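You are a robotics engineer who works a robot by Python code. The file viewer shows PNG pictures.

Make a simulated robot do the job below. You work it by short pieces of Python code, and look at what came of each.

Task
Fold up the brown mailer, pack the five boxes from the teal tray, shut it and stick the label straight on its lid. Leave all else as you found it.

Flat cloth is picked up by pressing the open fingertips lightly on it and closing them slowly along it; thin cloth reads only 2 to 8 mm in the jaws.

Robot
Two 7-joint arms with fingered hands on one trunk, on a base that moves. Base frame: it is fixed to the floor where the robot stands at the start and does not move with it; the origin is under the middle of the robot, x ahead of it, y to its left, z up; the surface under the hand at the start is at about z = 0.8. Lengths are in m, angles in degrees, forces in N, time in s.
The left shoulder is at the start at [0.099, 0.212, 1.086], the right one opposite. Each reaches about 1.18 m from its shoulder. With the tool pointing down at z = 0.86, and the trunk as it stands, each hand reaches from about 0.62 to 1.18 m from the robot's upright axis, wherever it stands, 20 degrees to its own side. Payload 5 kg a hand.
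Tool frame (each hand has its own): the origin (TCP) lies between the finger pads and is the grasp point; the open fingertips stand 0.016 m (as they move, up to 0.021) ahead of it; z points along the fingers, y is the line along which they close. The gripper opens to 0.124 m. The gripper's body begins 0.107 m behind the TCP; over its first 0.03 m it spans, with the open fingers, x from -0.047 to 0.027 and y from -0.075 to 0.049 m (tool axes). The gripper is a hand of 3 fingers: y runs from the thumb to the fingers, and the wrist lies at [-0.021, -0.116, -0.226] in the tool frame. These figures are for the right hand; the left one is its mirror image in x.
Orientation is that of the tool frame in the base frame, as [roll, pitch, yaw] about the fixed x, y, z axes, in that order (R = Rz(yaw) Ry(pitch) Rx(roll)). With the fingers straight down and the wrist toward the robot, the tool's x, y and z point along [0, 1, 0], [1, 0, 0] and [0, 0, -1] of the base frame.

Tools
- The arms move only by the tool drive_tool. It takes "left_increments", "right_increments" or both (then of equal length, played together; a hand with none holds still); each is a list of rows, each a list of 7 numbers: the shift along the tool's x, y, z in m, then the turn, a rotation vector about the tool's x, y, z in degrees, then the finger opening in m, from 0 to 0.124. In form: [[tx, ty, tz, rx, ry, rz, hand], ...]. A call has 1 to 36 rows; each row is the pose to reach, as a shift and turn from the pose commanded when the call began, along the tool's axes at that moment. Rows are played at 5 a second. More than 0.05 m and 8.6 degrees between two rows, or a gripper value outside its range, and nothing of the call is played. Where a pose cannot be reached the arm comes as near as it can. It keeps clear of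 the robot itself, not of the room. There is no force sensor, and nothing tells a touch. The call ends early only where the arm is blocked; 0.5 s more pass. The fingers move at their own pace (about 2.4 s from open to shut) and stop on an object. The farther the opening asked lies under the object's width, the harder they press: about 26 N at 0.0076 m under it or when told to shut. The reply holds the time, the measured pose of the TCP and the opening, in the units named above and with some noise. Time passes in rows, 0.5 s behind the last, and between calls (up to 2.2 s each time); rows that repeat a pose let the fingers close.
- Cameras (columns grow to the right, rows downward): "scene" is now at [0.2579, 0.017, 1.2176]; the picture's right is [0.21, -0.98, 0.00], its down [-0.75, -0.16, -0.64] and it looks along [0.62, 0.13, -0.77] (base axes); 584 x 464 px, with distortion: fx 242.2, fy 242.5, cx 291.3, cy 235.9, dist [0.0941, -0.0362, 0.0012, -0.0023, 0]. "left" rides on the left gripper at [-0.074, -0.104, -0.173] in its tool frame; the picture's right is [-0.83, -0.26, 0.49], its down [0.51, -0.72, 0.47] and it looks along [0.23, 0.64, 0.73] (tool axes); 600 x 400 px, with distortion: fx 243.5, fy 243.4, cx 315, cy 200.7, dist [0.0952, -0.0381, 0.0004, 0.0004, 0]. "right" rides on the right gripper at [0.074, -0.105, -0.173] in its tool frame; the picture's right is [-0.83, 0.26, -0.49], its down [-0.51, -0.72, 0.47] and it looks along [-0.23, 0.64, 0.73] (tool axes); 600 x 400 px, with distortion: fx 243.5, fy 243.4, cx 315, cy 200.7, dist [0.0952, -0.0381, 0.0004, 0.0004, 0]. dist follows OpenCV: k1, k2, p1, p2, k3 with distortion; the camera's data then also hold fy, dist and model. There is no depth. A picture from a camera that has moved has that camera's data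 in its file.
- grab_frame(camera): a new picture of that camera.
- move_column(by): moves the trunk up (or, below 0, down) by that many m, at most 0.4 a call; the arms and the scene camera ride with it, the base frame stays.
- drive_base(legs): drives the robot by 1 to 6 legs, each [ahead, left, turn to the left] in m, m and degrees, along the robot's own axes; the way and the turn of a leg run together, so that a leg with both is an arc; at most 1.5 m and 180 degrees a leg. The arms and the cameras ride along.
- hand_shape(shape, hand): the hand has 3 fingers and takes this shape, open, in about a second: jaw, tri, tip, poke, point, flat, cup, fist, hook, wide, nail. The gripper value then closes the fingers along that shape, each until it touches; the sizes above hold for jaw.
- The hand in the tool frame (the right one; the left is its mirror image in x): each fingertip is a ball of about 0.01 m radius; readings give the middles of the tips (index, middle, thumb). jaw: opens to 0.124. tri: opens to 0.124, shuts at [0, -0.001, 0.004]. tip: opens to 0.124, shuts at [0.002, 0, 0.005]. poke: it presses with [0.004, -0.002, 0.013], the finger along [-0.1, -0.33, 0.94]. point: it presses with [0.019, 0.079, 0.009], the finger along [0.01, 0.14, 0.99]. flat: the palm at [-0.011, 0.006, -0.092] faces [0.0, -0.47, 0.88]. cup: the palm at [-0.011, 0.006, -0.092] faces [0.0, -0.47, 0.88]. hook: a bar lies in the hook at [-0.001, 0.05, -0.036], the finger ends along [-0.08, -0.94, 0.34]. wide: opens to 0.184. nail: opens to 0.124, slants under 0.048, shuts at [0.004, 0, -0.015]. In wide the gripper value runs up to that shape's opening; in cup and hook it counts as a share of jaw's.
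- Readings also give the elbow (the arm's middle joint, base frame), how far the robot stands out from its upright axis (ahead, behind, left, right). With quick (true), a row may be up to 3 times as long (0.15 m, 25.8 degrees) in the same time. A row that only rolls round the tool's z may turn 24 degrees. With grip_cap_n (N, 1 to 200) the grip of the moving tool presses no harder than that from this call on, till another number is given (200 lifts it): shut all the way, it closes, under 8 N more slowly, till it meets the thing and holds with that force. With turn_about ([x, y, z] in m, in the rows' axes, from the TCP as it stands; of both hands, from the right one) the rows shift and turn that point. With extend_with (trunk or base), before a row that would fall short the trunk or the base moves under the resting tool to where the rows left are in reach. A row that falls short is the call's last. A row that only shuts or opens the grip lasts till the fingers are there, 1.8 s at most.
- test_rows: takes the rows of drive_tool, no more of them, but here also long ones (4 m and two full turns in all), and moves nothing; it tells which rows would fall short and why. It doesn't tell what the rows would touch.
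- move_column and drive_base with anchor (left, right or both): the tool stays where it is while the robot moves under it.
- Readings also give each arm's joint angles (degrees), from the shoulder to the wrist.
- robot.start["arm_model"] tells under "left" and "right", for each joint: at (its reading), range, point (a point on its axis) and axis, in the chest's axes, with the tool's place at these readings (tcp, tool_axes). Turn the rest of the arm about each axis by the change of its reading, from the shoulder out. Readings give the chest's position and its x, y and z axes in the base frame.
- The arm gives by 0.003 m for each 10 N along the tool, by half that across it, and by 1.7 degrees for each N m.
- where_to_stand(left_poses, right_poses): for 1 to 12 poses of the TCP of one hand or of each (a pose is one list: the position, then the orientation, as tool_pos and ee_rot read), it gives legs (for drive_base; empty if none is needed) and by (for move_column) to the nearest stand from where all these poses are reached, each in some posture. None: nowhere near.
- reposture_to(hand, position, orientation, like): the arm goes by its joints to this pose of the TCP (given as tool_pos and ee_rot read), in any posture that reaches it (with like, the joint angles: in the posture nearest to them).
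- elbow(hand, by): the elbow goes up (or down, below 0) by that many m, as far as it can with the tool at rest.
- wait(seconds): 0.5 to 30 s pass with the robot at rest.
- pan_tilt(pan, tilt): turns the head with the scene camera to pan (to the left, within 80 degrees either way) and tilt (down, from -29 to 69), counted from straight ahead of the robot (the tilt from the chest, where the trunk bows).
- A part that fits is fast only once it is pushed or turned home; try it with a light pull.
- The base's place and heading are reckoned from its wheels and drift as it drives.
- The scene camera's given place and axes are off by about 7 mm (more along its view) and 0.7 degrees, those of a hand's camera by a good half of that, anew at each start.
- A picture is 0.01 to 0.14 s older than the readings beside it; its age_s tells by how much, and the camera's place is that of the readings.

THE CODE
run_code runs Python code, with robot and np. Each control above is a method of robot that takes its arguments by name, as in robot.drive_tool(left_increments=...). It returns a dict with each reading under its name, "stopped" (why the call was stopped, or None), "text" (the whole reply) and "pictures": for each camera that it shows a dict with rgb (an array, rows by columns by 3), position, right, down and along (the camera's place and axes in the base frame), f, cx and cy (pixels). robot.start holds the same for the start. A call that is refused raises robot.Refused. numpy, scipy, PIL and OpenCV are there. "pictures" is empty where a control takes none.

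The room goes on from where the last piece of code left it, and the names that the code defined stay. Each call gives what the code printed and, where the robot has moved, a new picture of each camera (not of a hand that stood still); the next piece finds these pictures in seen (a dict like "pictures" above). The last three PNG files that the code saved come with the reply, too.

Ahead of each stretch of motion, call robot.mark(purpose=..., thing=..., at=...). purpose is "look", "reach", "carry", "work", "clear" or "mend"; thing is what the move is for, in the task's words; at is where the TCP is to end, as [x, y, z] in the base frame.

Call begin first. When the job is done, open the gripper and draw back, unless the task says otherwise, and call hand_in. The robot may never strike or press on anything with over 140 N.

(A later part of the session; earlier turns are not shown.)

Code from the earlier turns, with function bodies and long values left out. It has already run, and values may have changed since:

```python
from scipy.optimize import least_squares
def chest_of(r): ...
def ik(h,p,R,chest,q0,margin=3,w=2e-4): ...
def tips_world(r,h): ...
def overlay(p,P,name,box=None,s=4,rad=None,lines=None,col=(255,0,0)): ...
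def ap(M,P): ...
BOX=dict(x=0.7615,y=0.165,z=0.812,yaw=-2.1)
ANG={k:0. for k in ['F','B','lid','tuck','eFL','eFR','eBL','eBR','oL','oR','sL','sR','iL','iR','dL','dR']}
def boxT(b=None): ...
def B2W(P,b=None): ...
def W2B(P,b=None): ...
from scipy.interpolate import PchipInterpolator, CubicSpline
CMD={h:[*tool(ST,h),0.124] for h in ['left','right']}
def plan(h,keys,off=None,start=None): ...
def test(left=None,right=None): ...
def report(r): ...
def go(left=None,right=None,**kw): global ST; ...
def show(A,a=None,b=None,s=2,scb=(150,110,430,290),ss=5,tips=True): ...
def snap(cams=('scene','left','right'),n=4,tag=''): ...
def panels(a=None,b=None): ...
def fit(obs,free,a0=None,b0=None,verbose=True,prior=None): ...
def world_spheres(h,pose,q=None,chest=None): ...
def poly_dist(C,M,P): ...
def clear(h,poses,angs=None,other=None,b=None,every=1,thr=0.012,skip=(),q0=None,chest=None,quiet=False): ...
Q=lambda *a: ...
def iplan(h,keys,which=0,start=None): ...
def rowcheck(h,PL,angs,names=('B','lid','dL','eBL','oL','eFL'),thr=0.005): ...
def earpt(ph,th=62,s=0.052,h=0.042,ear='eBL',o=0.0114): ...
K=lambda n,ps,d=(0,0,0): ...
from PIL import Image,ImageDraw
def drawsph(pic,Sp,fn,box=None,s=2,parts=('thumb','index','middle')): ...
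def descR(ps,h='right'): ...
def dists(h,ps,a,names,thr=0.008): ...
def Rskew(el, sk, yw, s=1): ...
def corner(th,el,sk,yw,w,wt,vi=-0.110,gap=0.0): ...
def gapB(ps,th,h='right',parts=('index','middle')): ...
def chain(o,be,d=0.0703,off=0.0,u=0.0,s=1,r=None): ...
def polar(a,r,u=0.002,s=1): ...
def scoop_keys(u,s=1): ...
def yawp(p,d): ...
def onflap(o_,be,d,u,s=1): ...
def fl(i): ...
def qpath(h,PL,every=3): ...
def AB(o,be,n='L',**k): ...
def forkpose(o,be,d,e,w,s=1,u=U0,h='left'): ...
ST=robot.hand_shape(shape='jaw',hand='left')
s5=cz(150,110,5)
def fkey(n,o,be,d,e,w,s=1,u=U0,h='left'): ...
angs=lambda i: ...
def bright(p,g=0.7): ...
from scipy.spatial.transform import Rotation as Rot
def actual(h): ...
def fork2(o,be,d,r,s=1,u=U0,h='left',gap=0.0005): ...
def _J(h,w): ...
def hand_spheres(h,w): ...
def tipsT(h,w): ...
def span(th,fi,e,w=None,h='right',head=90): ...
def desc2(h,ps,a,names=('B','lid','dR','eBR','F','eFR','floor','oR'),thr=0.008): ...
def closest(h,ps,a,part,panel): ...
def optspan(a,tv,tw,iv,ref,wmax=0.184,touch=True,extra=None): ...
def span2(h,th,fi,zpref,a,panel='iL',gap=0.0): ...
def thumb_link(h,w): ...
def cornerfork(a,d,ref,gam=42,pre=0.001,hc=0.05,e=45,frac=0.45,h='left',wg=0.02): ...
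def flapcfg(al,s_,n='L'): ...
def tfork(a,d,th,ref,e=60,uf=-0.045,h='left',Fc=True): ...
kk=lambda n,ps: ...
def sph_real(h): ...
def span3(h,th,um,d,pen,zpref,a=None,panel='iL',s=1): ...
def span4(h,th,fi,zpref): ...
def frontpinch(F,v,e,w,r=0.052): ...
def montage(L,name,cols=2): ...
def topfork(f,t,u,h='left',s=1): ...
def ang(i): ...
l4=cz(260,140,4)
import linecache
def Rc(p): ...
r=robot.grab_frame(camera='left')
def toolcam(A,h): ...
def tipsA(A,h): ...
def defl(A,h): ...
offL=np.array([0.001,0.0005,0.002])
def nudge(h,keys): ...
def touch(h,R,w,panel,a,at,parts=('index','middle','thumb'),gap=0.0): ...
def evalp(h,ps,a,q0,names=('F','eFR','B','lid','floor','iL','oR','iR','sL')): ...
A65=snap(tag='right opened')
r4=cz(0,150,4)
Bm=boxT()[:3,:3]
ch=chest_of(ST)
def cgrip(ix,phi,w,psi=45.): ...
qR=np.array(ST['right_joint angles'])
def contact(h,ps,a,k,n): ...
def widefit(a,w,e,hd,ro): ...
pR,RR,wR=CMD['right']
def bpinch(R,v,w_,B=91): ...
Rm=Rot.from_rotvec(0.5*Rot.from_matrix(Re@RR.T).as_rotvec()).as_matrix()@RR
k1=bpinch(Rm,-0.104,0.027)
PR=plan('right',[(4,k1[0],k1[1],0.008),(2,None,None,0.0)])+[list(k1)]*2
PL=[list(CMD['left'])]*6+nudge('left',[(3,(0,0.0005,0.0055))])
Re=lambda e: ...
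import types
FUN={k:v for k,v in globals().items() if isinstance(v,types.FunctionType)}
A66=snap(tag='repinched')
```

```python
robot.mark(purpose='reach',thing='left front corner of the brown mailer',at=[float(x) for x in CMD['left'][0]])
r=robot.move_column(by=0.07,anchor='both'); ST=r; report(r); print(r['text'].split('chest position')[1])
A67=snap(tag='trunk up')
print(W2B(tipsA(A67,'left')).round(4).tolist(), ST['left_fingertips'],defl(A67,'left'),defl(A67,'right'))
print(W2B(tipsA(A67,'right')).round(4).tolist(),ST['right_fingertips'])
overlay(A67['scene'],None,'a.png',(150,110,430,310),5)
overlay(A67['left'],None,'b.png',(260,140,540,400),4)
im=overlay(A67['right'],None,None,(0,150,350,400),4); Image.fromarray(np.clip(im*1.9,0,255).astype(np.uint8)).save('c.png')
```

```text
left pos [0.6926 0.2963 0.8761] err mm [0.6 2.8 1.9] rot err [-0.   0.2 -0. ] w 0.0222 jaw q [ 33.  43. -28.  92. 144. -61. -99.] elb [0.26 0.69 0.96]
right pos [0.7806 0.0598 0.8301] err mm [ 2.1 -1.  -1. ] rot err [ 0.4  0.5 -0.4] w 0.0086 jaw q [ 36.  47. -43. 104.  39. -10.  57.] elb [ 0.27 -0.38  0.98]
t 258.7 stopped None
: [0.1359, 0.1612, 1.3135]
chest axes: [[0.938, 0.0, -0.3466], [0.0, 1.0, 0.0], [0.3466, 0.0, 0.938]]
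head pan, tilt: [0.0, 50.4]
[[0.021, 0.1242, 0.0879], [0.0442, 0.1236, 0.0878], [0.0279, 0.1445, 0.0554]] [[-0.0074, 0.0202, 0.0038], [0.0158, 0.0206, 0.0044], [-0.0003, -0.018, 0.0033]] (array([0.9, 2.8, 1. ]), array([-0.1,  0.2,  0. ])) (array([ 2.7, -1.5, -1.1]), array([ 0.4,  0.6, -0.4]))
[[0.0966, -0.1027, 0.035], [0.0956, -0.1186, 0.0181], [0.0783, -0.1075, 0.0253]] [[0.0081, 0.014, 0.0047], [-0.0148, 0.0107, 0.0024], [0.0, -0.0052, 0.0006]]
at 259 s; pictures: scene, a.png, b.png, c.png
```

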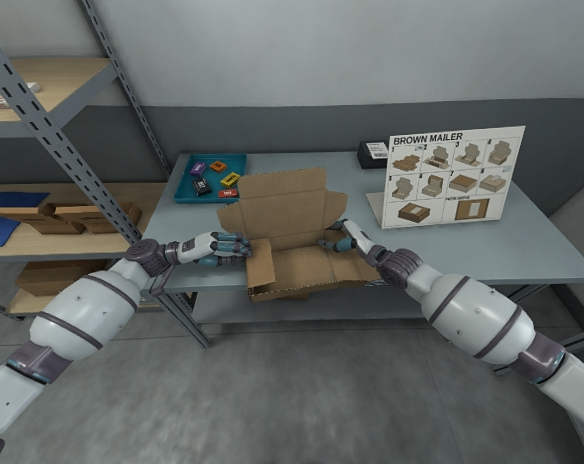

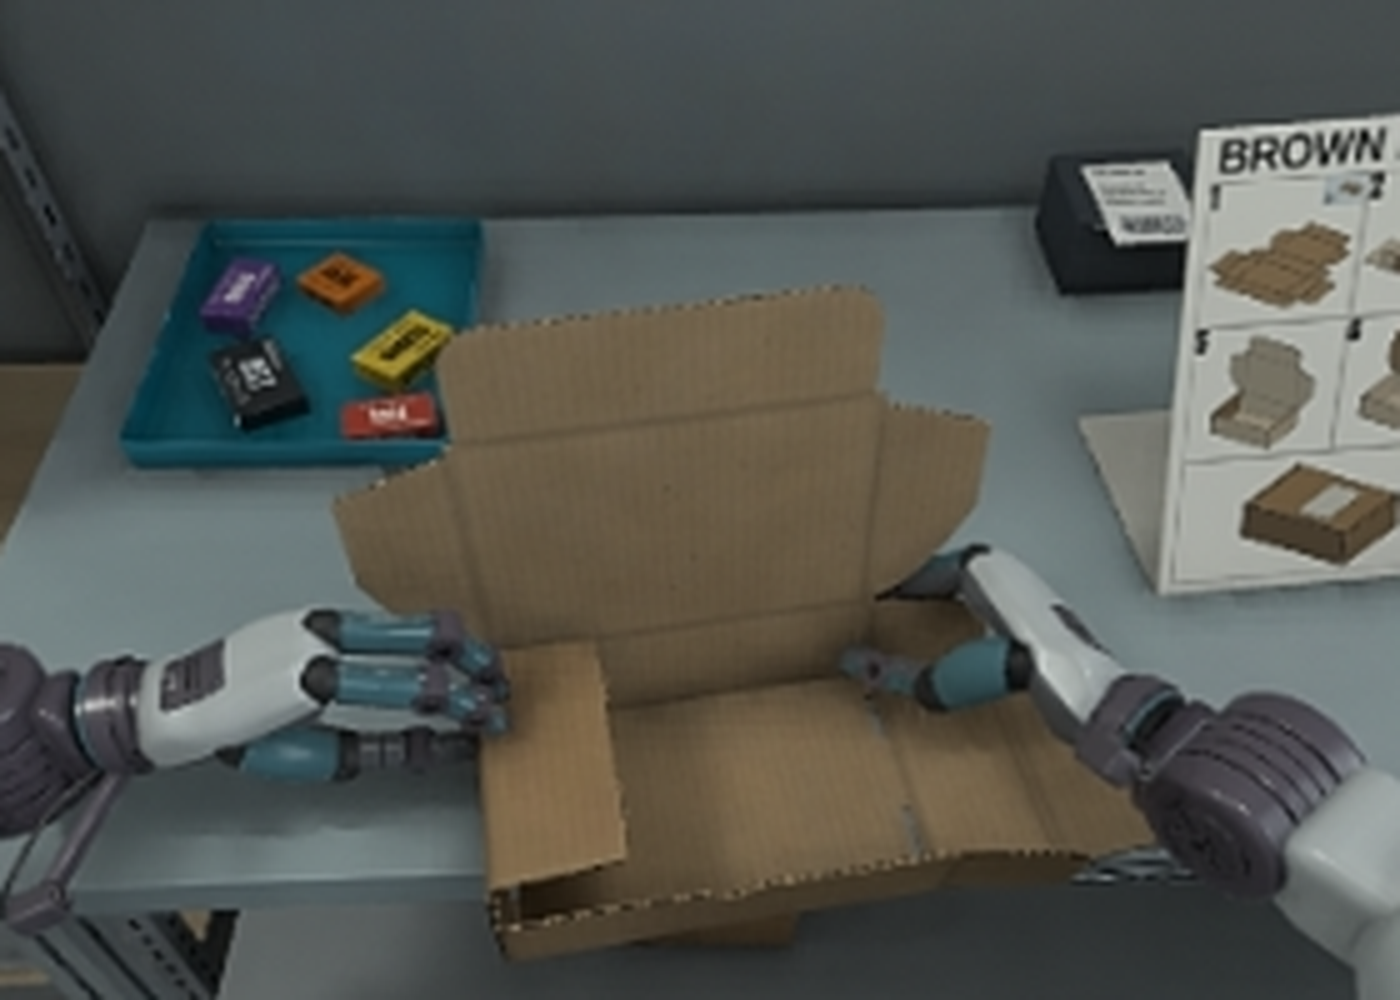

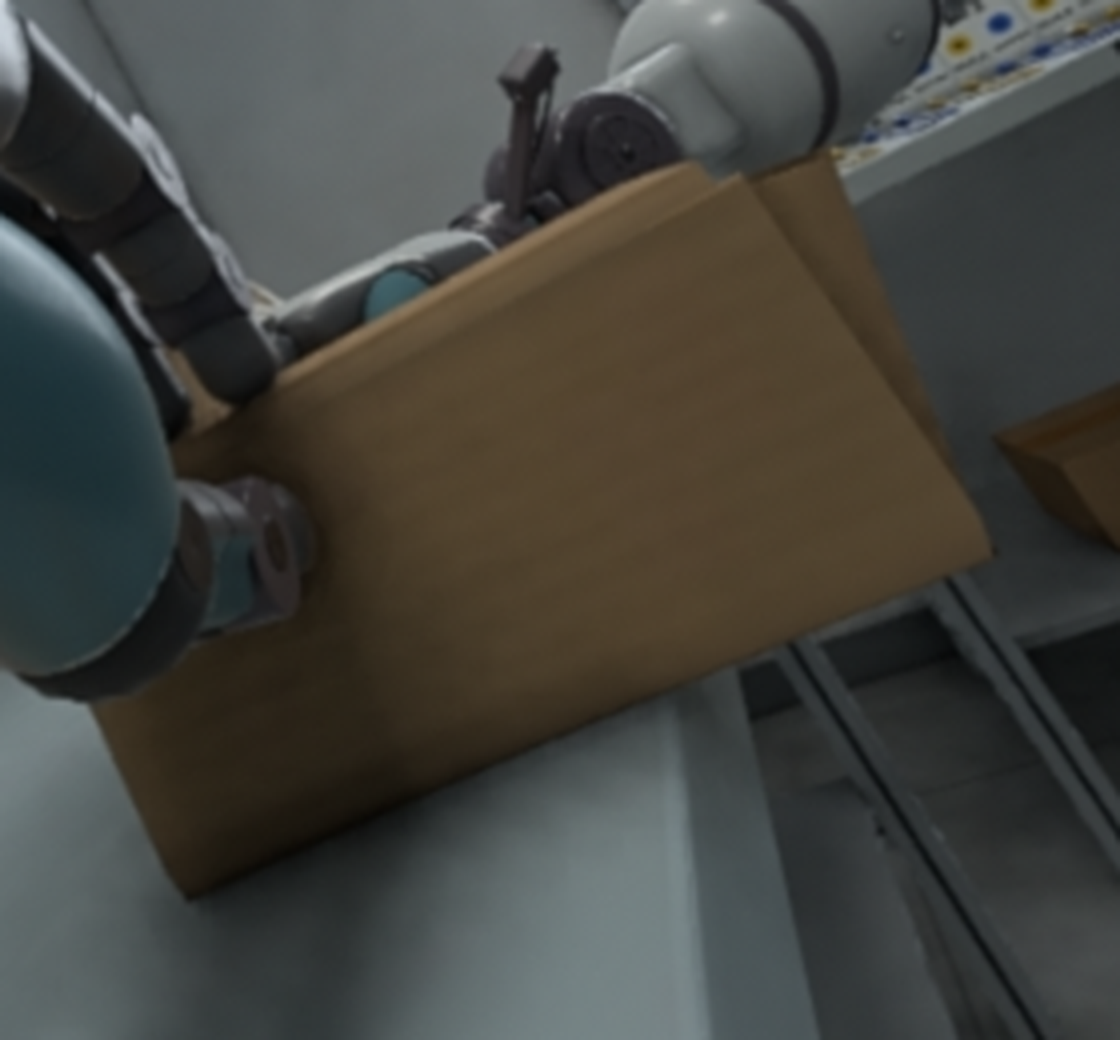

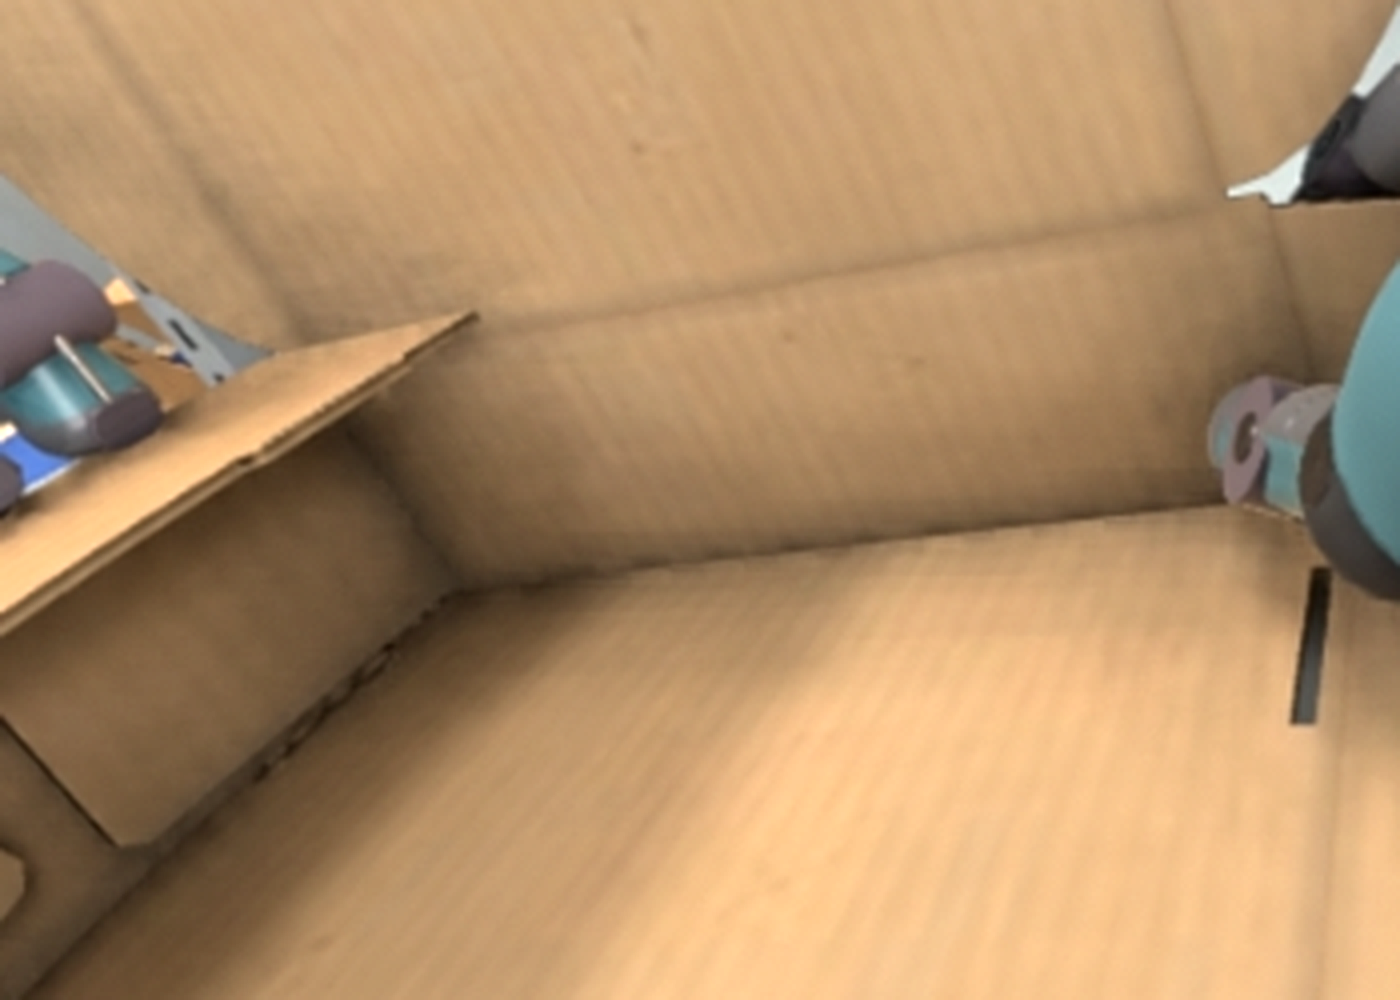

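```python
cS,cL,cR=A67['scene'],A67['left'],A67['right']
oS_=[(cS,'dL',(.286,.181),s5(332,502)),(cS,'dR',(.286,-.181),s5(992,425)),(cS,'lid',(.315,.118),s5(447,447)),(cS,'lid',(.315,-.118),s5(882,393)),
(cS,'iL',(-.0757,.2793,-.0014),s5(627,860)),(cS,'iL',(.0757,.2793,-.0014),s5(596,642)),(cS,'F',(-.155,.1262,-.0014),s5(503,932)),(cS,'floor',(-.0265,-.1225),s5(905,804)),(cS,'floor',(-.06,-.1225),s5(918,850))]
oL_=[(cL,'oL',(.083,.129,-.0028),l4(187,900)),(cL,'oL',(-.083,.129,-.0028),l4(995,556)),(cL,'oL',(-.083,.202,-.0028),l4(743,175)),(cL,'sL',(-.079,.209,-.0028),l4(700,163)),(cL,'F',(-.155,.1262,-.0028),l4(828,148)),
(cL,'oL',((.083,.129,-.0028),(.083,.202,-.0028)),l4(90,708))]
oR_=[(cR,'iL',(.0757,.2793,-.0014),r4(478,315)),(cR,'floor',(.0804,.1248),r4(465,590)),(cR,'floor',(.0265,-.1225),r4(1303,724)),(cR,'floor',(.06,-.1225),r4(1322,568)),(cR,'B',(.155,-.1262),r4(1267,200)),(cR,'floor',((.0804,.12),(.0804,-.12)),r4(1200,505)),
(cR,'eBL',(.0852,.199),r4(153,843)),(cR,'eBL',(.089,.2025),r4(118,845))]
a,b=fit(oS_+oL_+oR_,['x','y','yaw','z','roll','pitch','B','lid','F','oL','iL','eBL'],a0=dict(oL=90,sL=15,iL=75,B=88))
T=tipsA(A67,'left'); Pn=panels(a,b); print(W2B(T,b).round(4).tolist(),[ (poly_dist(T,*Pn[n])).round(4) for n in ('oL','iL')])
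T=tipsA(A67,'right'); print(W2B(T,b).round(4).tolist(),[ (poly_dist(T,*Pn[n])).round(4) for n in ('B','eBR')])
show(A67,a,b,scb=(150,110,430,310))
```

```text
{'x': (np.float64(0.6862), np.float64(0.7)), 'y': (np.float64(0.1595), np.float64(0.5)), 'yaw': (np.float64(9.3697), np.float64(0.3)), 'z': (np.float64(0.8035), np.float64(0.7)), 'roll': (np.float64(-0.3864), np.float64(0.3)), 'pitch': (np.float64(-0.0046), np.float64(0.3)), 'B': (np.float64(88.6), np.float64(0.9)), 'lid': (np.float64(-2.4), np.float64(1.6)), 'F': (np.float64(78.1), np.float64(0.6)), 'oL': (np.float64(91.3), np.float64(0.9)), 'iL': (np.float64(71.2), np.float64(1.5)), 'eBL': (np.float64(86.0), np.float64(1.8))}
res [0.4 0.8 0.7 1.2 0.8 0.9 2.1 0.6 1.1 1.1 2.1 1.8 0.4 0.2 1.1 0.4 0.2 0.7 0.6 1.  0.5 0.8 0.7]
[[0.0209, 0.1199, 0.0879], [0.0441, 0.1187, 0.0878], [0.0283, 0.1402, 0.0556]] [array([0.0165, 0.017 , 0.0111]), array([0.008 , 0.0079, 0.0258])]
[[0.0914, -0.1083, 0.0335], [0.0902, -0.124, 0.0164], [0.0731, -0.1126, 0.0238]] [array([0.0074, 0.0065, 0.008 ]), array([0.0185, 0.0068, 0.0151])]
at 259 s; pictures: a.png, b.png, c.png
```

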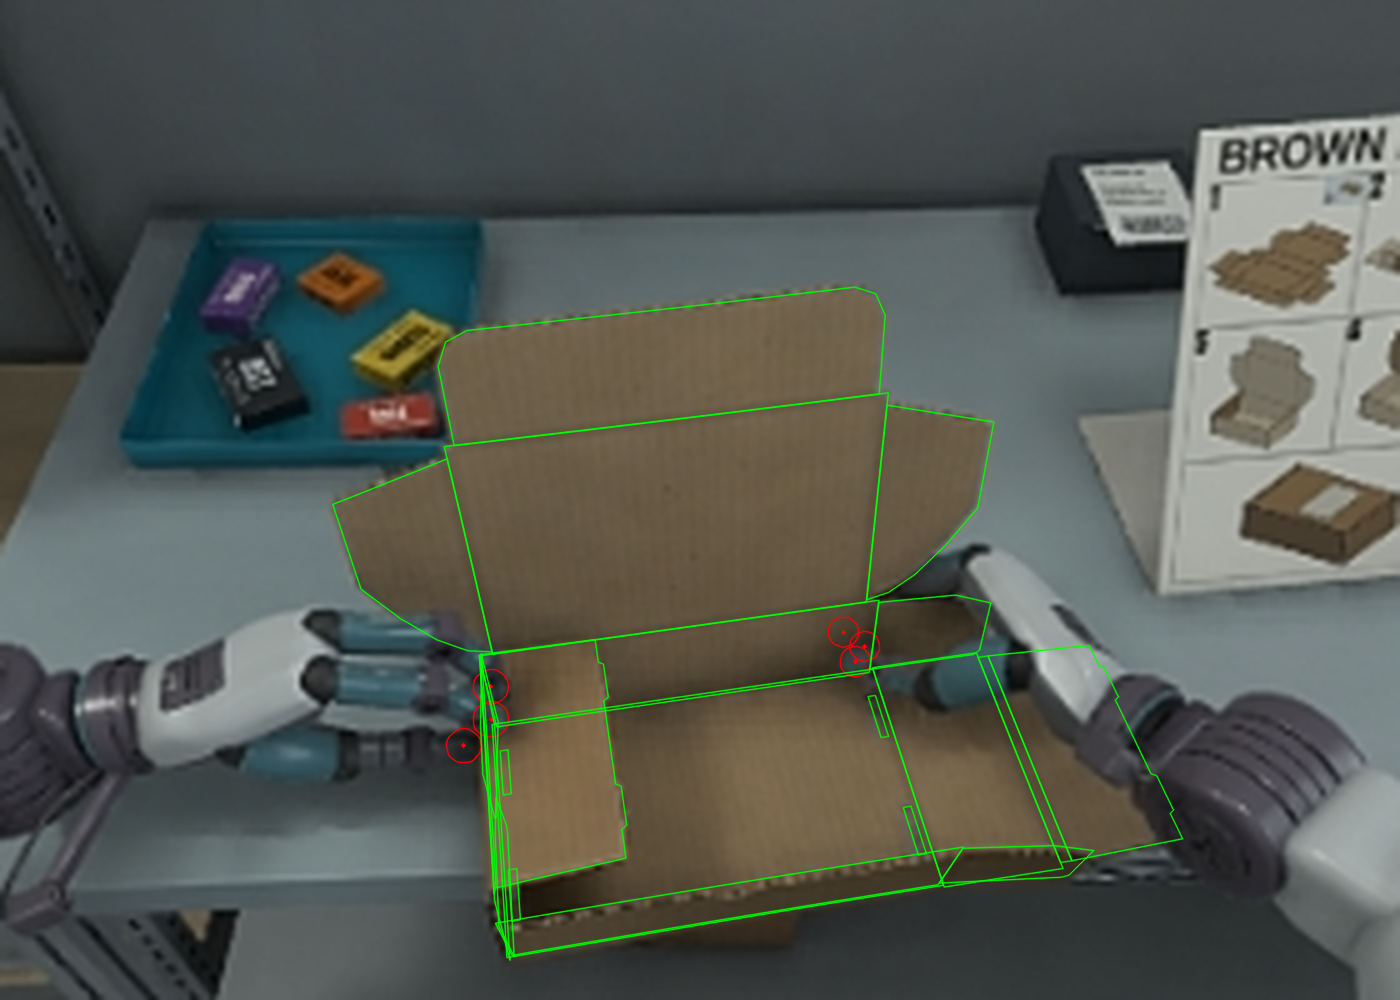

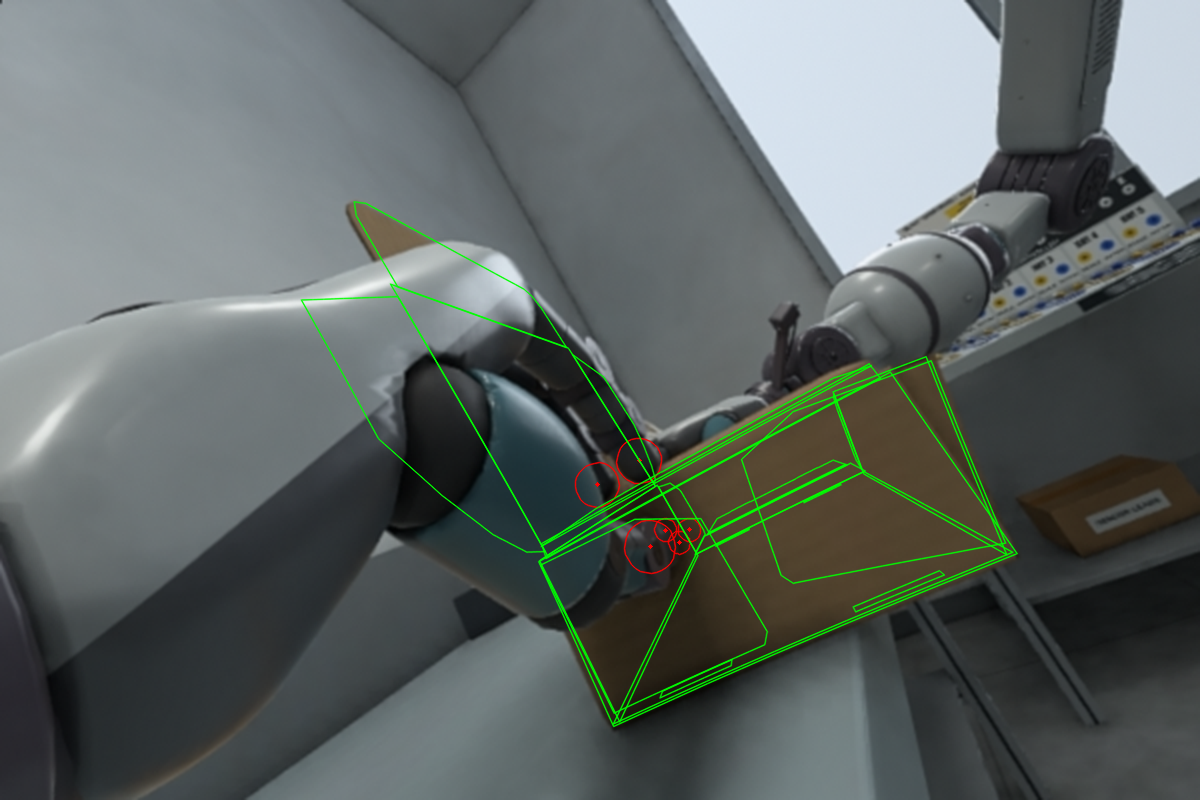

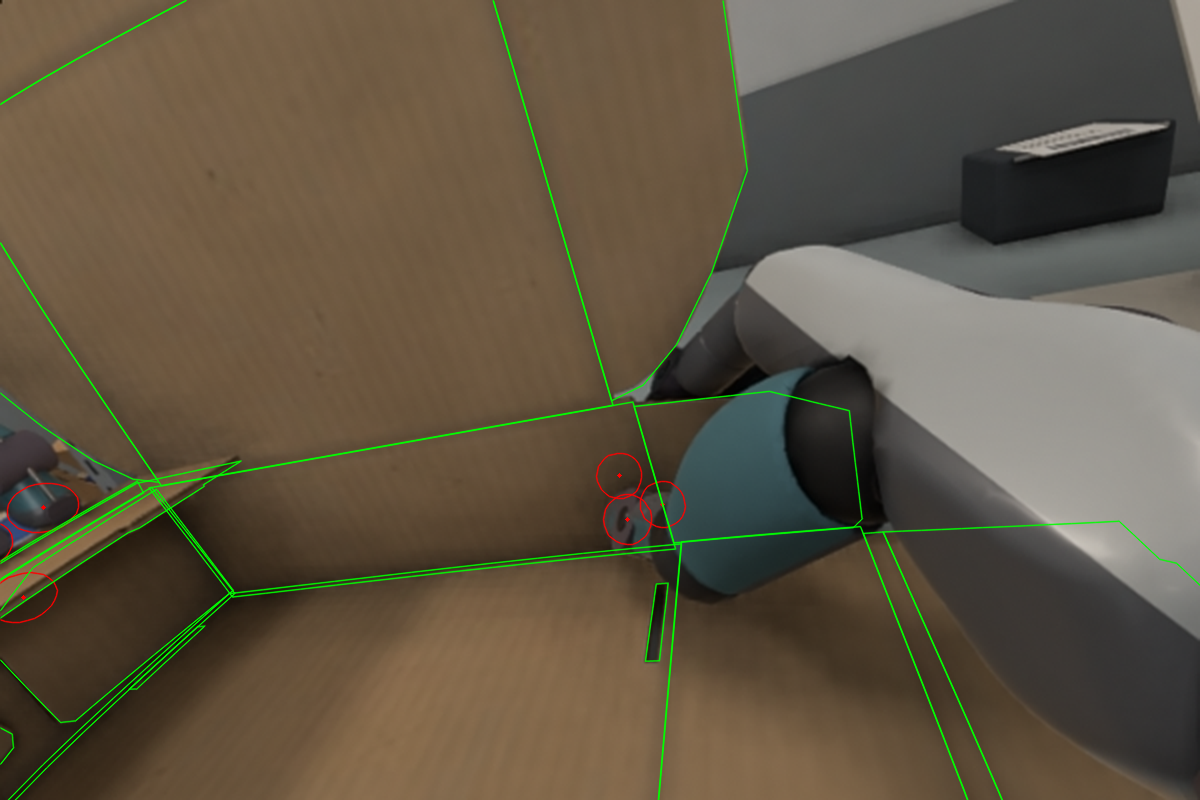

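```python
BOX.update(x=0.6862,y=0.1595,yaw=9.4); Bm=boxT()[:3,:3]; ANG.update(F=78,B=88.6,oL=90,sL=15,iL=71,lid=-2)
ch=chest_of(ST); qL=np.array(ST['left_joint angles'])
def three(ix,th,mv,ref,h='left',w=None):
    """index tip, thumb tip (box frame) and the middle tip's v"""
    ix=np.array(ix,float); th=np.array(th,float)
    if w is None:
        ws=np.linspace(0,0.124,125); S_=[np.linalg.norm(tipsT(h,x)[0]-tipsT(h,x)[2]) for x in ws]; w=float(np.interp(np.linalg.norm(ix-th),S_,ws))
    T=tipsT(h,w)
    def f(x):
        R=Rot.from_rotvec(x).as_matrix()@Bm.T@ref; P=(T-T[0])@R.T+ix
        return np.r_[P[2]-th,P[1,1]-mv]*1e3
    x=least_squares(f,np.zeros(3)).x; R=Bm@Rot.from_rotvec(x).as_matrix()@Bm.T@ref
    return [B2W(ix)-R@T[0],R,w]
KS=[((0.015,0.1235,0.0925),(0.003,0.142,0.055),0.127),((0.007,0.125,0.092),(-0.04,0.1425,0.056),0.138),((0.003,0.1262,0.0915),(-0.078,0.1435,0.06),0.1398),((0.003,0.1262,0.0915),(-0.104,0.147,0.063),0.1398)]
ref=CMD['left'][1]; K_=[]
for ix,th,mv in KS:
    ps=three(ix,th,mv,ref); ref=ps[1]; K_.append(ps); desc2('left',ps,{},names=('F','oL','sL','iL','eFL','dL','lid'),thr=0.006)
for th in((-0.108,0.1276,0.06),(-0.10,0.10,0.045),(-0.093,0.085,0.035)):
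    ps=three((0.003,0.1262,0.090),th,0.1398,ref); ref=ps[1]; desc2('left',ps,{},names=('F','oL','sL','iL','eFL','dL','lid'),thr=0.006); K_.append(ps)
print([round(np.degrees(Rot.from_matrix(p[1].T@q[1]).magnitude())) for p,q in zip([CMD['left']]+K_,K_)])
CMD['left'][2]=0.0222
PL=iplan('left',[(n,p[0]+p[1]@tipsT('left',p[2])[0]-offL,p[1],p[2]) for n,p in zip((5,6,5,4),K_)])
test(left=PL)
rowcheck('left',[[p+offL,R,w] for p,R,w in PL],lambda i:{},names=('F','oL','sL','iL','dL'),thr=0.004)
q=qL
for ps in PL[1::2]+K_[4:]:
    q,e,ea=ik('left',ps[0],ps[1],ch,q); print(np.round(q),round(e,3),round(ea,1))
```

```text
w 0.022 [[0.015, 0.124, 0.092], [0.037, 0.127, 0.082], [0.003, 0.142, 0.055]] {'in-sL': 3, 'in-iL': 2, 'mi-oL': -1, 'mi-sL': -8, 'mi-iL': -8, 'th-oL': 1}
  w 0.041 [[0.007, 0.125, 0.092], [0.02, 0.138, 0.076], [-0.04, 0.142, 0.056]] {'in-sL': 2, 'in-iL': 2, 'mi-oL': -1, 'mi-sL': -2, 'mi-iL': 0, 'th-oL': 2}
  w 0.068 [[0.003, 0.126, 0.091], [0.011, 0.14, 0.073], [-0.078, 0.143, 0.06]] {'in-sL': 1, 'in-iL': 1, 'mi-oL': -1, 'mi-sL': -1, 'mi-iL': 2, 'th-oL': 3, 'th-eFL': 6}
  w 0.093 [[0.003, 0.126, 0.091], [0.009, 0.14, 0.072], [-0.104, 0.147, 0.063]] {'in-sL': 1, 'in-iL': 1, 'mi-oL': -1, 'mi-sL': -1, 'mi-iL': 3}
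  w 0.095 [[0.003, 0.126, 0.09], [0.007, 0.14, 0.07], [-0.108, 0.128, 0.06]] {'in-sL': 0, 'in-iL': 0, 'mi-oL': -1, 'mi-sL': 0, 'mi-iL': 4, 'th-F': 1, 'th-eFL': 1}
  w 0.095 [[0.003, 0.126, 0.09], [0.006, 0.14, 0.07], [-0.1, 0.1, 0.045]] {'in-sL': 0, 'in-iL': 0, 'mi-oL': 0, 'mi-sL': 0, 'mi-iL': 4, 'th-F': -4, 'th-eFL': 4}
  w 0.098 [[0.003, 0.126, 0.09], [0.006, 0.14, 0.07], [-0.093, 0.085, 0.035]] {'in-sL': 0, 'in-iL': 0, 'mi-oL': 0, 'mi-sL': 0, 'mi-iL': 4, 'th-F': -9}
[29, 33, 14, 5, 10, 16, 9]
left 20 rows, max step [0.005 6.447]
every row is in reach
left fingertips at the last pose, as now bent (base frame): [[0.633, 0.284, 0.887], [0.637, 0.298, 0.869], [0.597, 0.288, 0.874]]
0 {} th [0.024 0.14  0.053] ix [0.019 0.119 0.09 ] {'in-sL': 3, 'in-iL': 0, 'mi-sL': 1, 'mi-iL': -3, 'th-oL': -1}
1 {} th [0.018 0.141 0.053] ix [0.018 0.12  0.091] {'in-sL': 3, 'in-iL': 1, 'mi-sL': -1, 'mi-iL': -4, 'th-oL': 0}
2 {} th [0.013 0.142 0.053] ix [0.017 0.122 0.092] {'in-sL': 3, 'in-iL': 1, 'mi-oL': 3, 'mi-sL': -4, 'mi-iL': -6, 'th-oL': 1}
3 {} th [0.008 0.142 0.054] ix [0.016 0.123 0.092] {'in-sL': 3, 'in-iL': 2, 'mi-oL': 1, 'mi-sL': -6, 'mi-iL': -7, 'th-oL': 1}
4 {} th [0.003 0.142 0.055] ix [0.015 0.124 0.092] {'in-sL': 3, 'in-iL': 2, 'mi-oL': -1, 'mi-sL': -8, 'mi-iL': -8, 'th-oL': 1}
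5 {} th [-0.002  0.142  0.055] ix [0.014 0.124 0.092] {'in-sL': 3, 'in-iL': 2, 'mi-oL': -3, 'mi-sL': -9, 'mi-iL': -9, 'th-oL': 1}
6 {} th [-0.009  0.142  0.055] ix [0.012 0.124 0.092] {'in-sL': 3, 'in-iL': 2, 'mi-oL': -4, 'mi-sL': -8, 'mi-iL': -8, 'th-oL': 1}
7 {} th [-0.017  0.143  0.055] ix [0.011 0.124 0.092] {'in-sL': 3, 'in-iL': 2, 'mi-oL': -4, 'mi-sL': -6, 'mi-iL': -5, 'th-oL': 2}
8 {} th [-0.025  0.143  0.055] ix [0.009 0.125 0.092] {'in-sL': 2, 'in-iL': 2, 'mi-oL': -3, 'mi-sL': -4, 'mi-iL': -3, 'th-oL': 2}
9 {} th [-0.033  0.143  0.056] ix [0.008 0.125 0.092] {'in-sL': 2, 'in-iL': 2, 'mi-oL': -2, 'mi-sL': -3, 'mi-iL': -2, 'th-oL': 2}
10 {} th [-0.04   0.142  0.056] ix [0.007 0.125 0.092] {'in-sL': 2, 'in-iL': 2, 'mi-oL': -1, 'mi-sL': -2, 'mi-iL': 0, 'th-oL': 2}
11 {} th [-0.047  0.142  0.056] ix [0.006 0.125 0.092] {'in-sL': 2, 'in-iL': 2, 'mi-oL': -1, 'mi-sL': -1, 'mi-iL': 1, 'th-oL': 2}
12 {} th [-0.055  0.142  0.057] ix [0.005 0.126 0.092] {'in-sL': 2, 'in-iL': 1, 'mi-oL': -1, 'mi-sL': -1, 'mi-iL': 1, 'th-oL': 2}
13 {} th [-0.063  0.143  0.058] ix [0.004 0.126 0.092] {'in-sL': 2, 'in-iL': 1, 'mi-oL': -1, 'mi-sL': -1, 'mi-iL': 2, 'th-oL': 2}
14 {} th [-0.071  0.143  0.059] ix [0.003 0.126 0.092] {'in-sL': 1, 'in-iL': 1, 'mi-oL': -1, 'mi-sL': -1, 'mi-iL': 2, 'th-oL': 2}
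15 {} th [-0.078  0.143  0.06 ] ix [0.003 0.126 0.091] {'in-sL': 1, 'in-iL': 1, 'mi-oL': -1, 'mi-sL': -1, 'mi-iL': 2, 'th-oL': 3}
16 {} th [-0.084  0.144  0.061] ix [0.003 0.126 0.091] {'in-sL': 1, 'in-iL': 1, 'mi-oL': -1, 'mi-sL': -1, 'mi-iL': 2, 'th-oL': 3}
17 {} th [-0.091  0.145  0.062] ix [0.003 0.126 0.091] {'in-sL': 1, 'in-iL': 1, 'mi-oL': -1, 'mi-sL': -1, 'mi-iL': 3}
18 {} th [-0.098  0.146  0.063] ix [0.003 0.126 0.091] {'in-sL': 1, 'in-iL': 1, 'mi-oL': -1, 'mi-sL': -1, 'mi-iL': 3}
19 {} th [-0.104  0.147  0.063] ix [0.003 0.126 0.091] {'in-sL': 1, 'in-iL': 1, 'mi-oL': -1, 'mi-sL': -1, 'mi-iL': 3}
[ 30.  43. -27.  93. 148. -57. -93.] 0.0 0.0
[ 26.  44. -27.  96. 152. -50. -87.] 0.0 0.0
[ 21.  46. -25. 102. 154. -39. -83.] 0.0 0.0
[ 16.  49. -25. 110. 155. -23. -79.] 0.0 0.0
[ 14.  54. -28. 118. 157.  -7. -76.] 0.0 0.0
[ 14.  57. -31. 121. 160.   2. -73.] 0.0 0.0
[ 17.  61. -35. 124. 161.   7. -67.] 0.0 0.0
[ 21.  64. -40. 125. 161.  10. -61.] 0.0 0.0
[ 24.  66. -45. 126. 161.  12. -56.] 0.0 0.0
[ 27.  68. -48. 127. 161.  13. -53.] 0.0 0.0
[ 17.  62. -41. 130. 153.  23. -49.] 0.0 0.0
[  9.  51. -38. 129. 129.  35. -40.] 0.0 0.0
[  7.  44. -39. 127. 115.  41. -35.] 0.0 0.0
at 259 s; pictures: scene
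```

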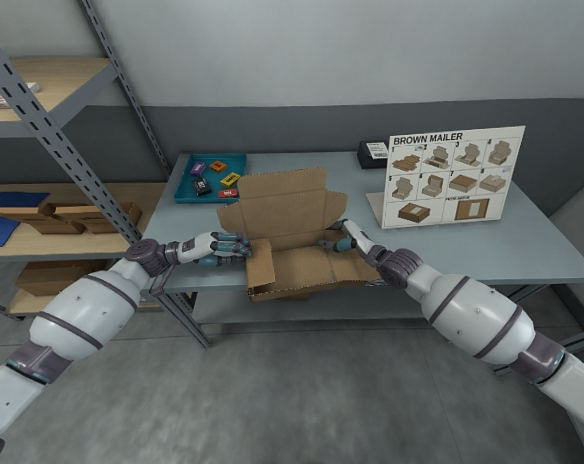

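```python
T0=W2B(tipsT('left',0.0222)@CMD['left'][1].T+CMD['left'][0]+offL); print(T0.round(4))
tk=[0,5,9,13,17,20]
Y=np.array([np.r_[T0[0],T0[2],T0[1,1]],
 [0.014,0.1235,0.093, 0.012,0.142,0.055, 0.134],
 [0.009,0.125,0.093, -0.016,0.142,0.055, 0.1405],
 [0.005,0.126,0.0925, -0.052,0.1425,0.057, 0.1412],
 [0.003,0.1262,0.092, -0.088,0.1445,0.061, 0.1403],
 [0.003,0.1262,0.0915, -0.104,0.147,0.063, 0.1398]])
Z=PchipInterpolator(tk,Y)(np.arange(1,21)); ref=CMD['left'][1]; PL=[]
for z in Z:
    ps=three(z[:3],z[3:6],z[6],ref); ref=ps[1]; ps[2]=max(ps[2],0.0255); ps=three(z[:3],z[3:6],z[6],ref,w=ps[2]); PL.append([ps[0]-offL,ps[1],ps[2]])
print([round(p[2],3) for p in PL])
test(left=PL)
rowcheck('left',[[p+offL,R,w] for p,R,w in PL],lambda i:{},names=('F','oL','sL','iL','dL'),thr=0.004)
clear('left',PL,{},skip=('oL','iL','sL','eBL','eFL'),every=2)
```

```text
[[0.0199 0.1168 0.089 ]
 [0.0444 0.1161 0.0889]
 [0.0288 0.1393 0.053 ]]
[0.025, 0.025, 0.025, 0.025, 0.025, 0.025, 0.025, 0.025, 0.028, 0.031, 0.036, 0.042, 0.049, 0.056, 0.063, 0.071, 0.078, 0.083, 0.088, 0.093]
left 20 rows, max step [0.005 7.862]
every row is in reach
left fingertips at the last pose, as now bent (base frame): [[0.633, 0.284, 0.887], [0.637, 0.298, 0.869], [0.597, 0.288, 0.874]]
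0 {} th [0.028 0.142 0.051] ix [0.019 0.119 0.09 ] {'in-sL': 3, 'in-iL': 0, 'mi-sL': 4, 'mi-iL': 1, 'th-oL': 1}
1 {} th [0.025 0.143 0.051] ix [0.018 0.12  0.091] {'in-sL': 3, 'in-iL': 1, 'mi-sL': 3, 'mi-iL': 3, 'th-oL': 2}
2 {} th [0.021 0.143 0.051] ix [0.016 0.122 0.092] {'in-sL': 4, 'in-iL': 2, 'mi-sL': 4, 'mi-iL': 4, 'th-oL': 2}
3 {} th [0.017 0.144 0.051] ix [0.015 0.123 0.093] {'in-sL': 4, 'in-iL': 3, 'mi-sL': 4, 'mi-iL': 4, 'th-oL': 3}
4 {} th [0.012 0.144 0.051] ix [0.014 0.123 0.093] {'in-sL': 4, 'in-iL': 3, 'mi-sL': 4, 'mi-iL': 4, 'th-oL': 3}
5 {} th [0.006 0.144 0.051] ix [0.013 0.124 0.093] {'in-sL': 4, 'in-iL': 3, 'mi-sL': 4, 'mi-iL': 4, 'th-oL': 3}
6 {} th [-0.001  0.143  0.052] ix [0.011 0.124 0.093] {'in-sL': 3, 'in-iL': 3, 'mi-sL': 3, 'mi-iL': 3, 'th-oL': 2}
7 {} th [-0.008  0.142  0.054] ix [0.01  0.125 0.093] {'in-sL': 3, 'in-iL': 3, 'mi-sL': 3, 'mi-iL': 3, 'th-oL': 1}
8 {} th [-0.016  0.142  0.055] ix [0.009 0.125 0.093] {'in-sL': 3, 'in-iL': 3, 'mi-sL': 3, 'mi-iL': 3, 'th-oL': 1}
9 {} th [-0.024  0.142  0.055] ix [0.008 0.125 0.093] {'in-sL': 3, 'in-iL': 3, 'mi-oL': 4, 'mi-sL': 3, 'mi-iL': 3, 'th-oL': 1}
10 {} th [-0.033  0.142  0.056] ix [0.007 0.126 0.093] {'in-sL': 3, 'in-iL': 3, 'mi-oL': 3, 'mi-sL': 2, 'mi-iL': 2, 'th-oL': 1}
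11 {} th [-0.043  0.142  0.056] ix [0.006 0.126 0.093] {'in-sL': 3, 'in-iL': 2, 'mi-oL': 2, 'mi-sL': 2, 'mi-iL': 3, 'th-oL': 1}
12 {} th [-0.052  0.142  0.057] ix [0.005 0.126 0.093] {'in-sL': 2, 'in-iL': 2, 'mi-oL': 2, 'mi-sL': 2, 'mi-iL': 3, 'th-oL': 2}
13 {} th [-0.061  0.143  0.058] ix [0.004 0.126 0.092] {'in-sL': 2, 'in-iL': 2, 'mi-oL': 1, 'mi-sL': 1, 'mi-iL': 3, 'th-oL': 2}
14 {} th [-0.071  0.143  0.059] ix [0.004 0.126 0.092] {'in-sL': 2, 'in-iL': 2, 'mi-oL': 1, 'mi-sL': 1, 'mi-iL': 3, 'th-oL': 2}
15 {} th [-0.08   0.144  0.06 ] ix [0.003 0.126 0.092] {'in-sL': 2, 'in-iL': 2, 'mi-oL': 0, 'mi-sL': 0, 'mi-iL': 3, 'th-oL': 3}
16 {} th [-0.088  0.144  0.061] ix [0.003 0.126 0.092] {'in-sL': 2, 'in-iL': 2, 'mi-oL': 0, 'mi-sL': 0, 'mi-iL': 3}
17 {} th [-0.094  0.145  0.062] ix [0.003 0.126 0.092] {'in-sL': 2, 'in-iL': 2, 'mi-oL': 0, 'mi-sL': 0, 'mi-iL': 3}
18 {} th [-0.1    0.146  0.062] ix [0.003 0.126 0.092] {'in-sL': 2, 'in-iL': 1, 'mi-oL': 0, 'mi-sL': 0, 'mi-iL': 3}
19 {} th [-0.104  0.147  0.063] ix [0.003 0.126 0.091] {'in-sL': 1, 'in-iL': 1, 'mi-oL': -1, 'mi-sL': -1, 'mi-iL': 3}
  thumb-F: min 6.9 mm at row 16 (rows 16..19)
  wrist-table: min 0.6 mm at row 0 (rows 0..2)
  end q [ 27.  68. -48. 127. 161.  13. -53.] elbow [0.2  0.81 1.11]
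at 259 s; pictures: scene
```

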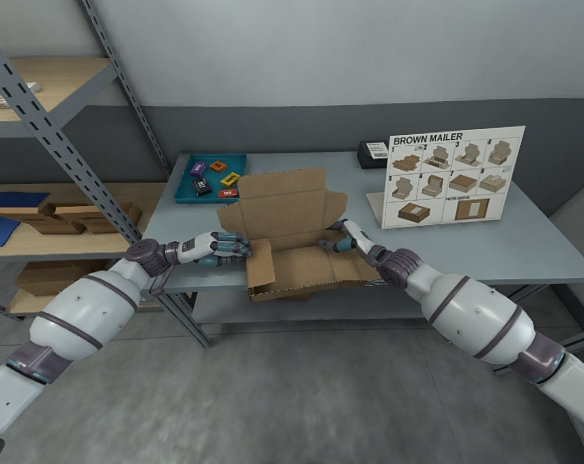

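```python
Sp=world_spheres('left',[*toolcam(A67,'left'),0.022],qL,ch); print({k:v.round(3).tolist() for k,v in Sp.items() if k in('wrist','forearm','fore')})
p,R=toolcam(A65,'left'); print(p+R@np.array([0.021,-0.116,-0.226]))
W=Sp['wrist']
overlay(A67['scene'],W[:,:3],'a.png',(60,200,260,340),7,rad=W[0,3])
```

```text
{'wrist': [[0.674, 0.546, 0.859, 0.045], [0.676, 0.548, 0.876, 0.045], [0.679, 0.55, 0.893, 0.045], [0.681, 0.552, 0.91, 0.045], [0.684, 0.554, 0.927, 0.045]], 'fore': [[0.623, 0.572, 0.899, 0.05], [0.6, 0.581, 0.901, 0.057], [0.577, 0.59, 0.903, 0.063], [0.554, 0.599, 0.906, 0.07], [0.554, 0.599, 0.906, 0.07], [0.526, 0.61, 0.909, 0.071], [0.498, 0.621, 0.911, 0.071], [0.47, 0.632, 0.914, 0.072], [0.47, 0.632, 0.914, 0.072], [0.447, 0.641, 0.917, 0.066], [0.424, 0.65, 0.919, 0.061], [0.401, 0.66, 0.921, 0.055], [0.401, 0.66, 0.921, 0.055], [0.373, 0.665, 0.929, 0.056], [0.345, 0.671, 0.937, 0.057], [0.318, 0.676, 0.945, 0.058], [0.29, 0.682, 0.953, 0.059], [0.263, 0.687, 0.96, 0.06]]}
[0.6789 0.5478 0.8898]
at 259 s; pictures: a.png
```

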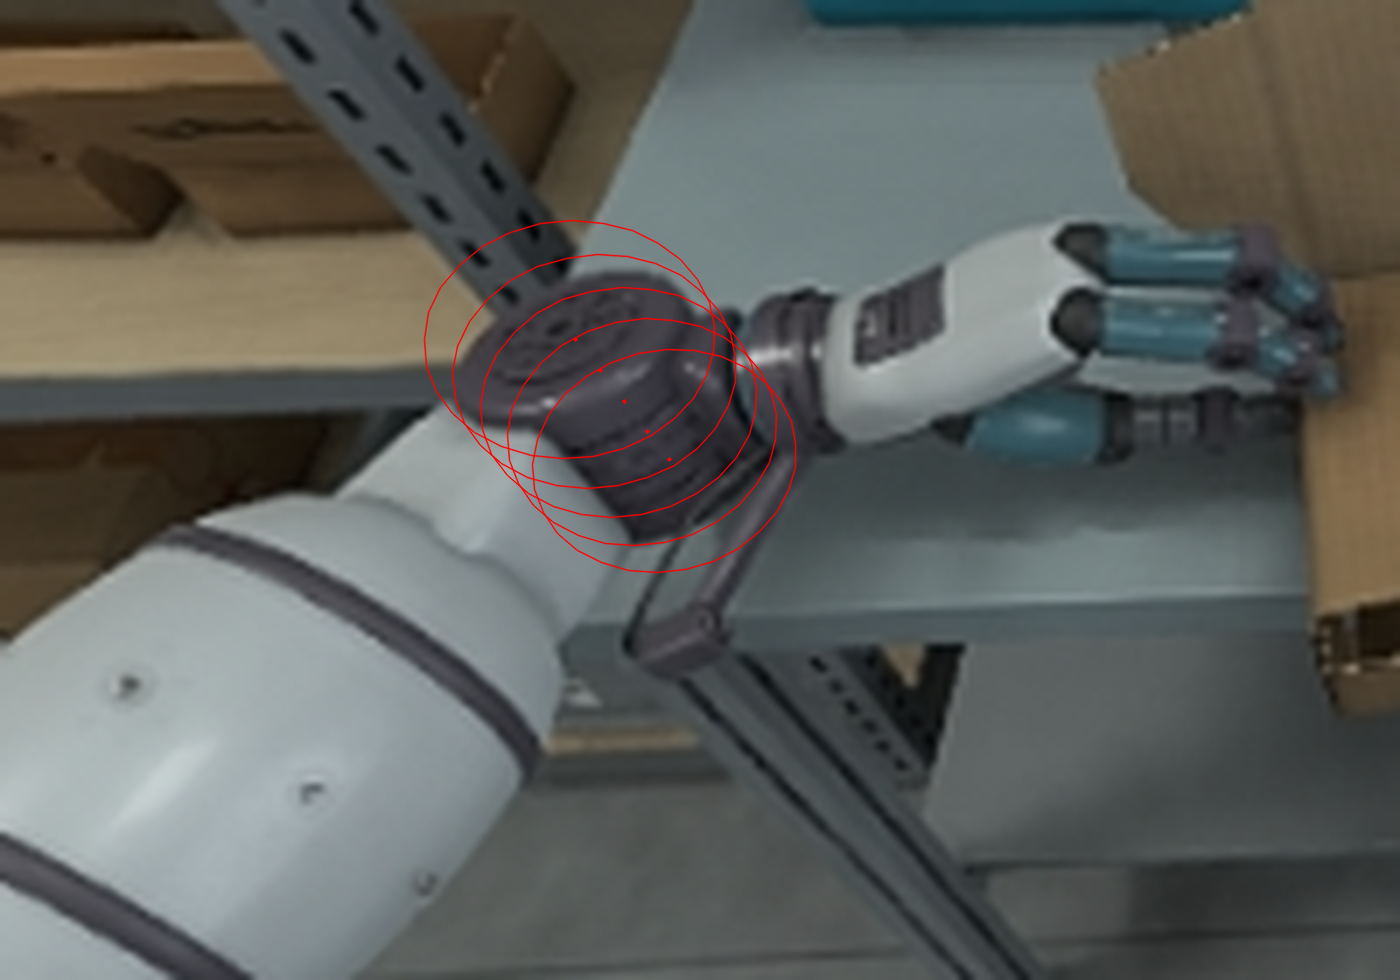

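```python
robot.mark(purpose='reach',thing='left front corner of the brown mailer',at=[float(x) for x in PL[-1][0]])
go(left=PL)
A68=snap(tag='corner grip 1')
print(W2B(tipsA(A68,'left')).round(4).tolist(), ST['left_fingertips'],defl(A68,'left'),defl(A68,'right'))
show(A68,scb=(170,140,390,320),ss=6)
```

```text
left pos [0.6136 0.2931 0.8786] err mm [0.2 1.7 1.6] rot err [-0.2  0.2  0.3] w 0.089 jaw q [ 33.  69. -55. 126. 150.  14. -41.] elb [0.21 0.81 1.12]
right pos [0.7809 0.0625 0.831 ] err mm [ 2.4  1.7 -0.1] rot err [ 0.4  0.4 -0.2] w 0.0081 jaw q [ 36.  47. -43. 104.  39.  -9.  57.] elb [ 0.27 -0.38  0.99]
t 263.2 stopped None
["left joints allow a turn about the tool's z of: [200.0, -10.0]"]
[[0.0038, 0.128, 0.091], [0.0055, 0.1421, 0.0711], [-0.1039, 0.1469, 0.0618]] [[-0.0082, 0.0577, 0.0042], [0.0159, 0.0536, 0.0042], [0.0001, -0.0552, 0.0043]] (array([-0. ,  1.4,  1.1]), array([-0.2,  0.1,  0.3])) (array([ 1.4, -0.6, -0.1]), array([ 0.3,  0.4, -0.1]))
at 263 s; pictures: scene, left, a.png, b.png, c.png
```

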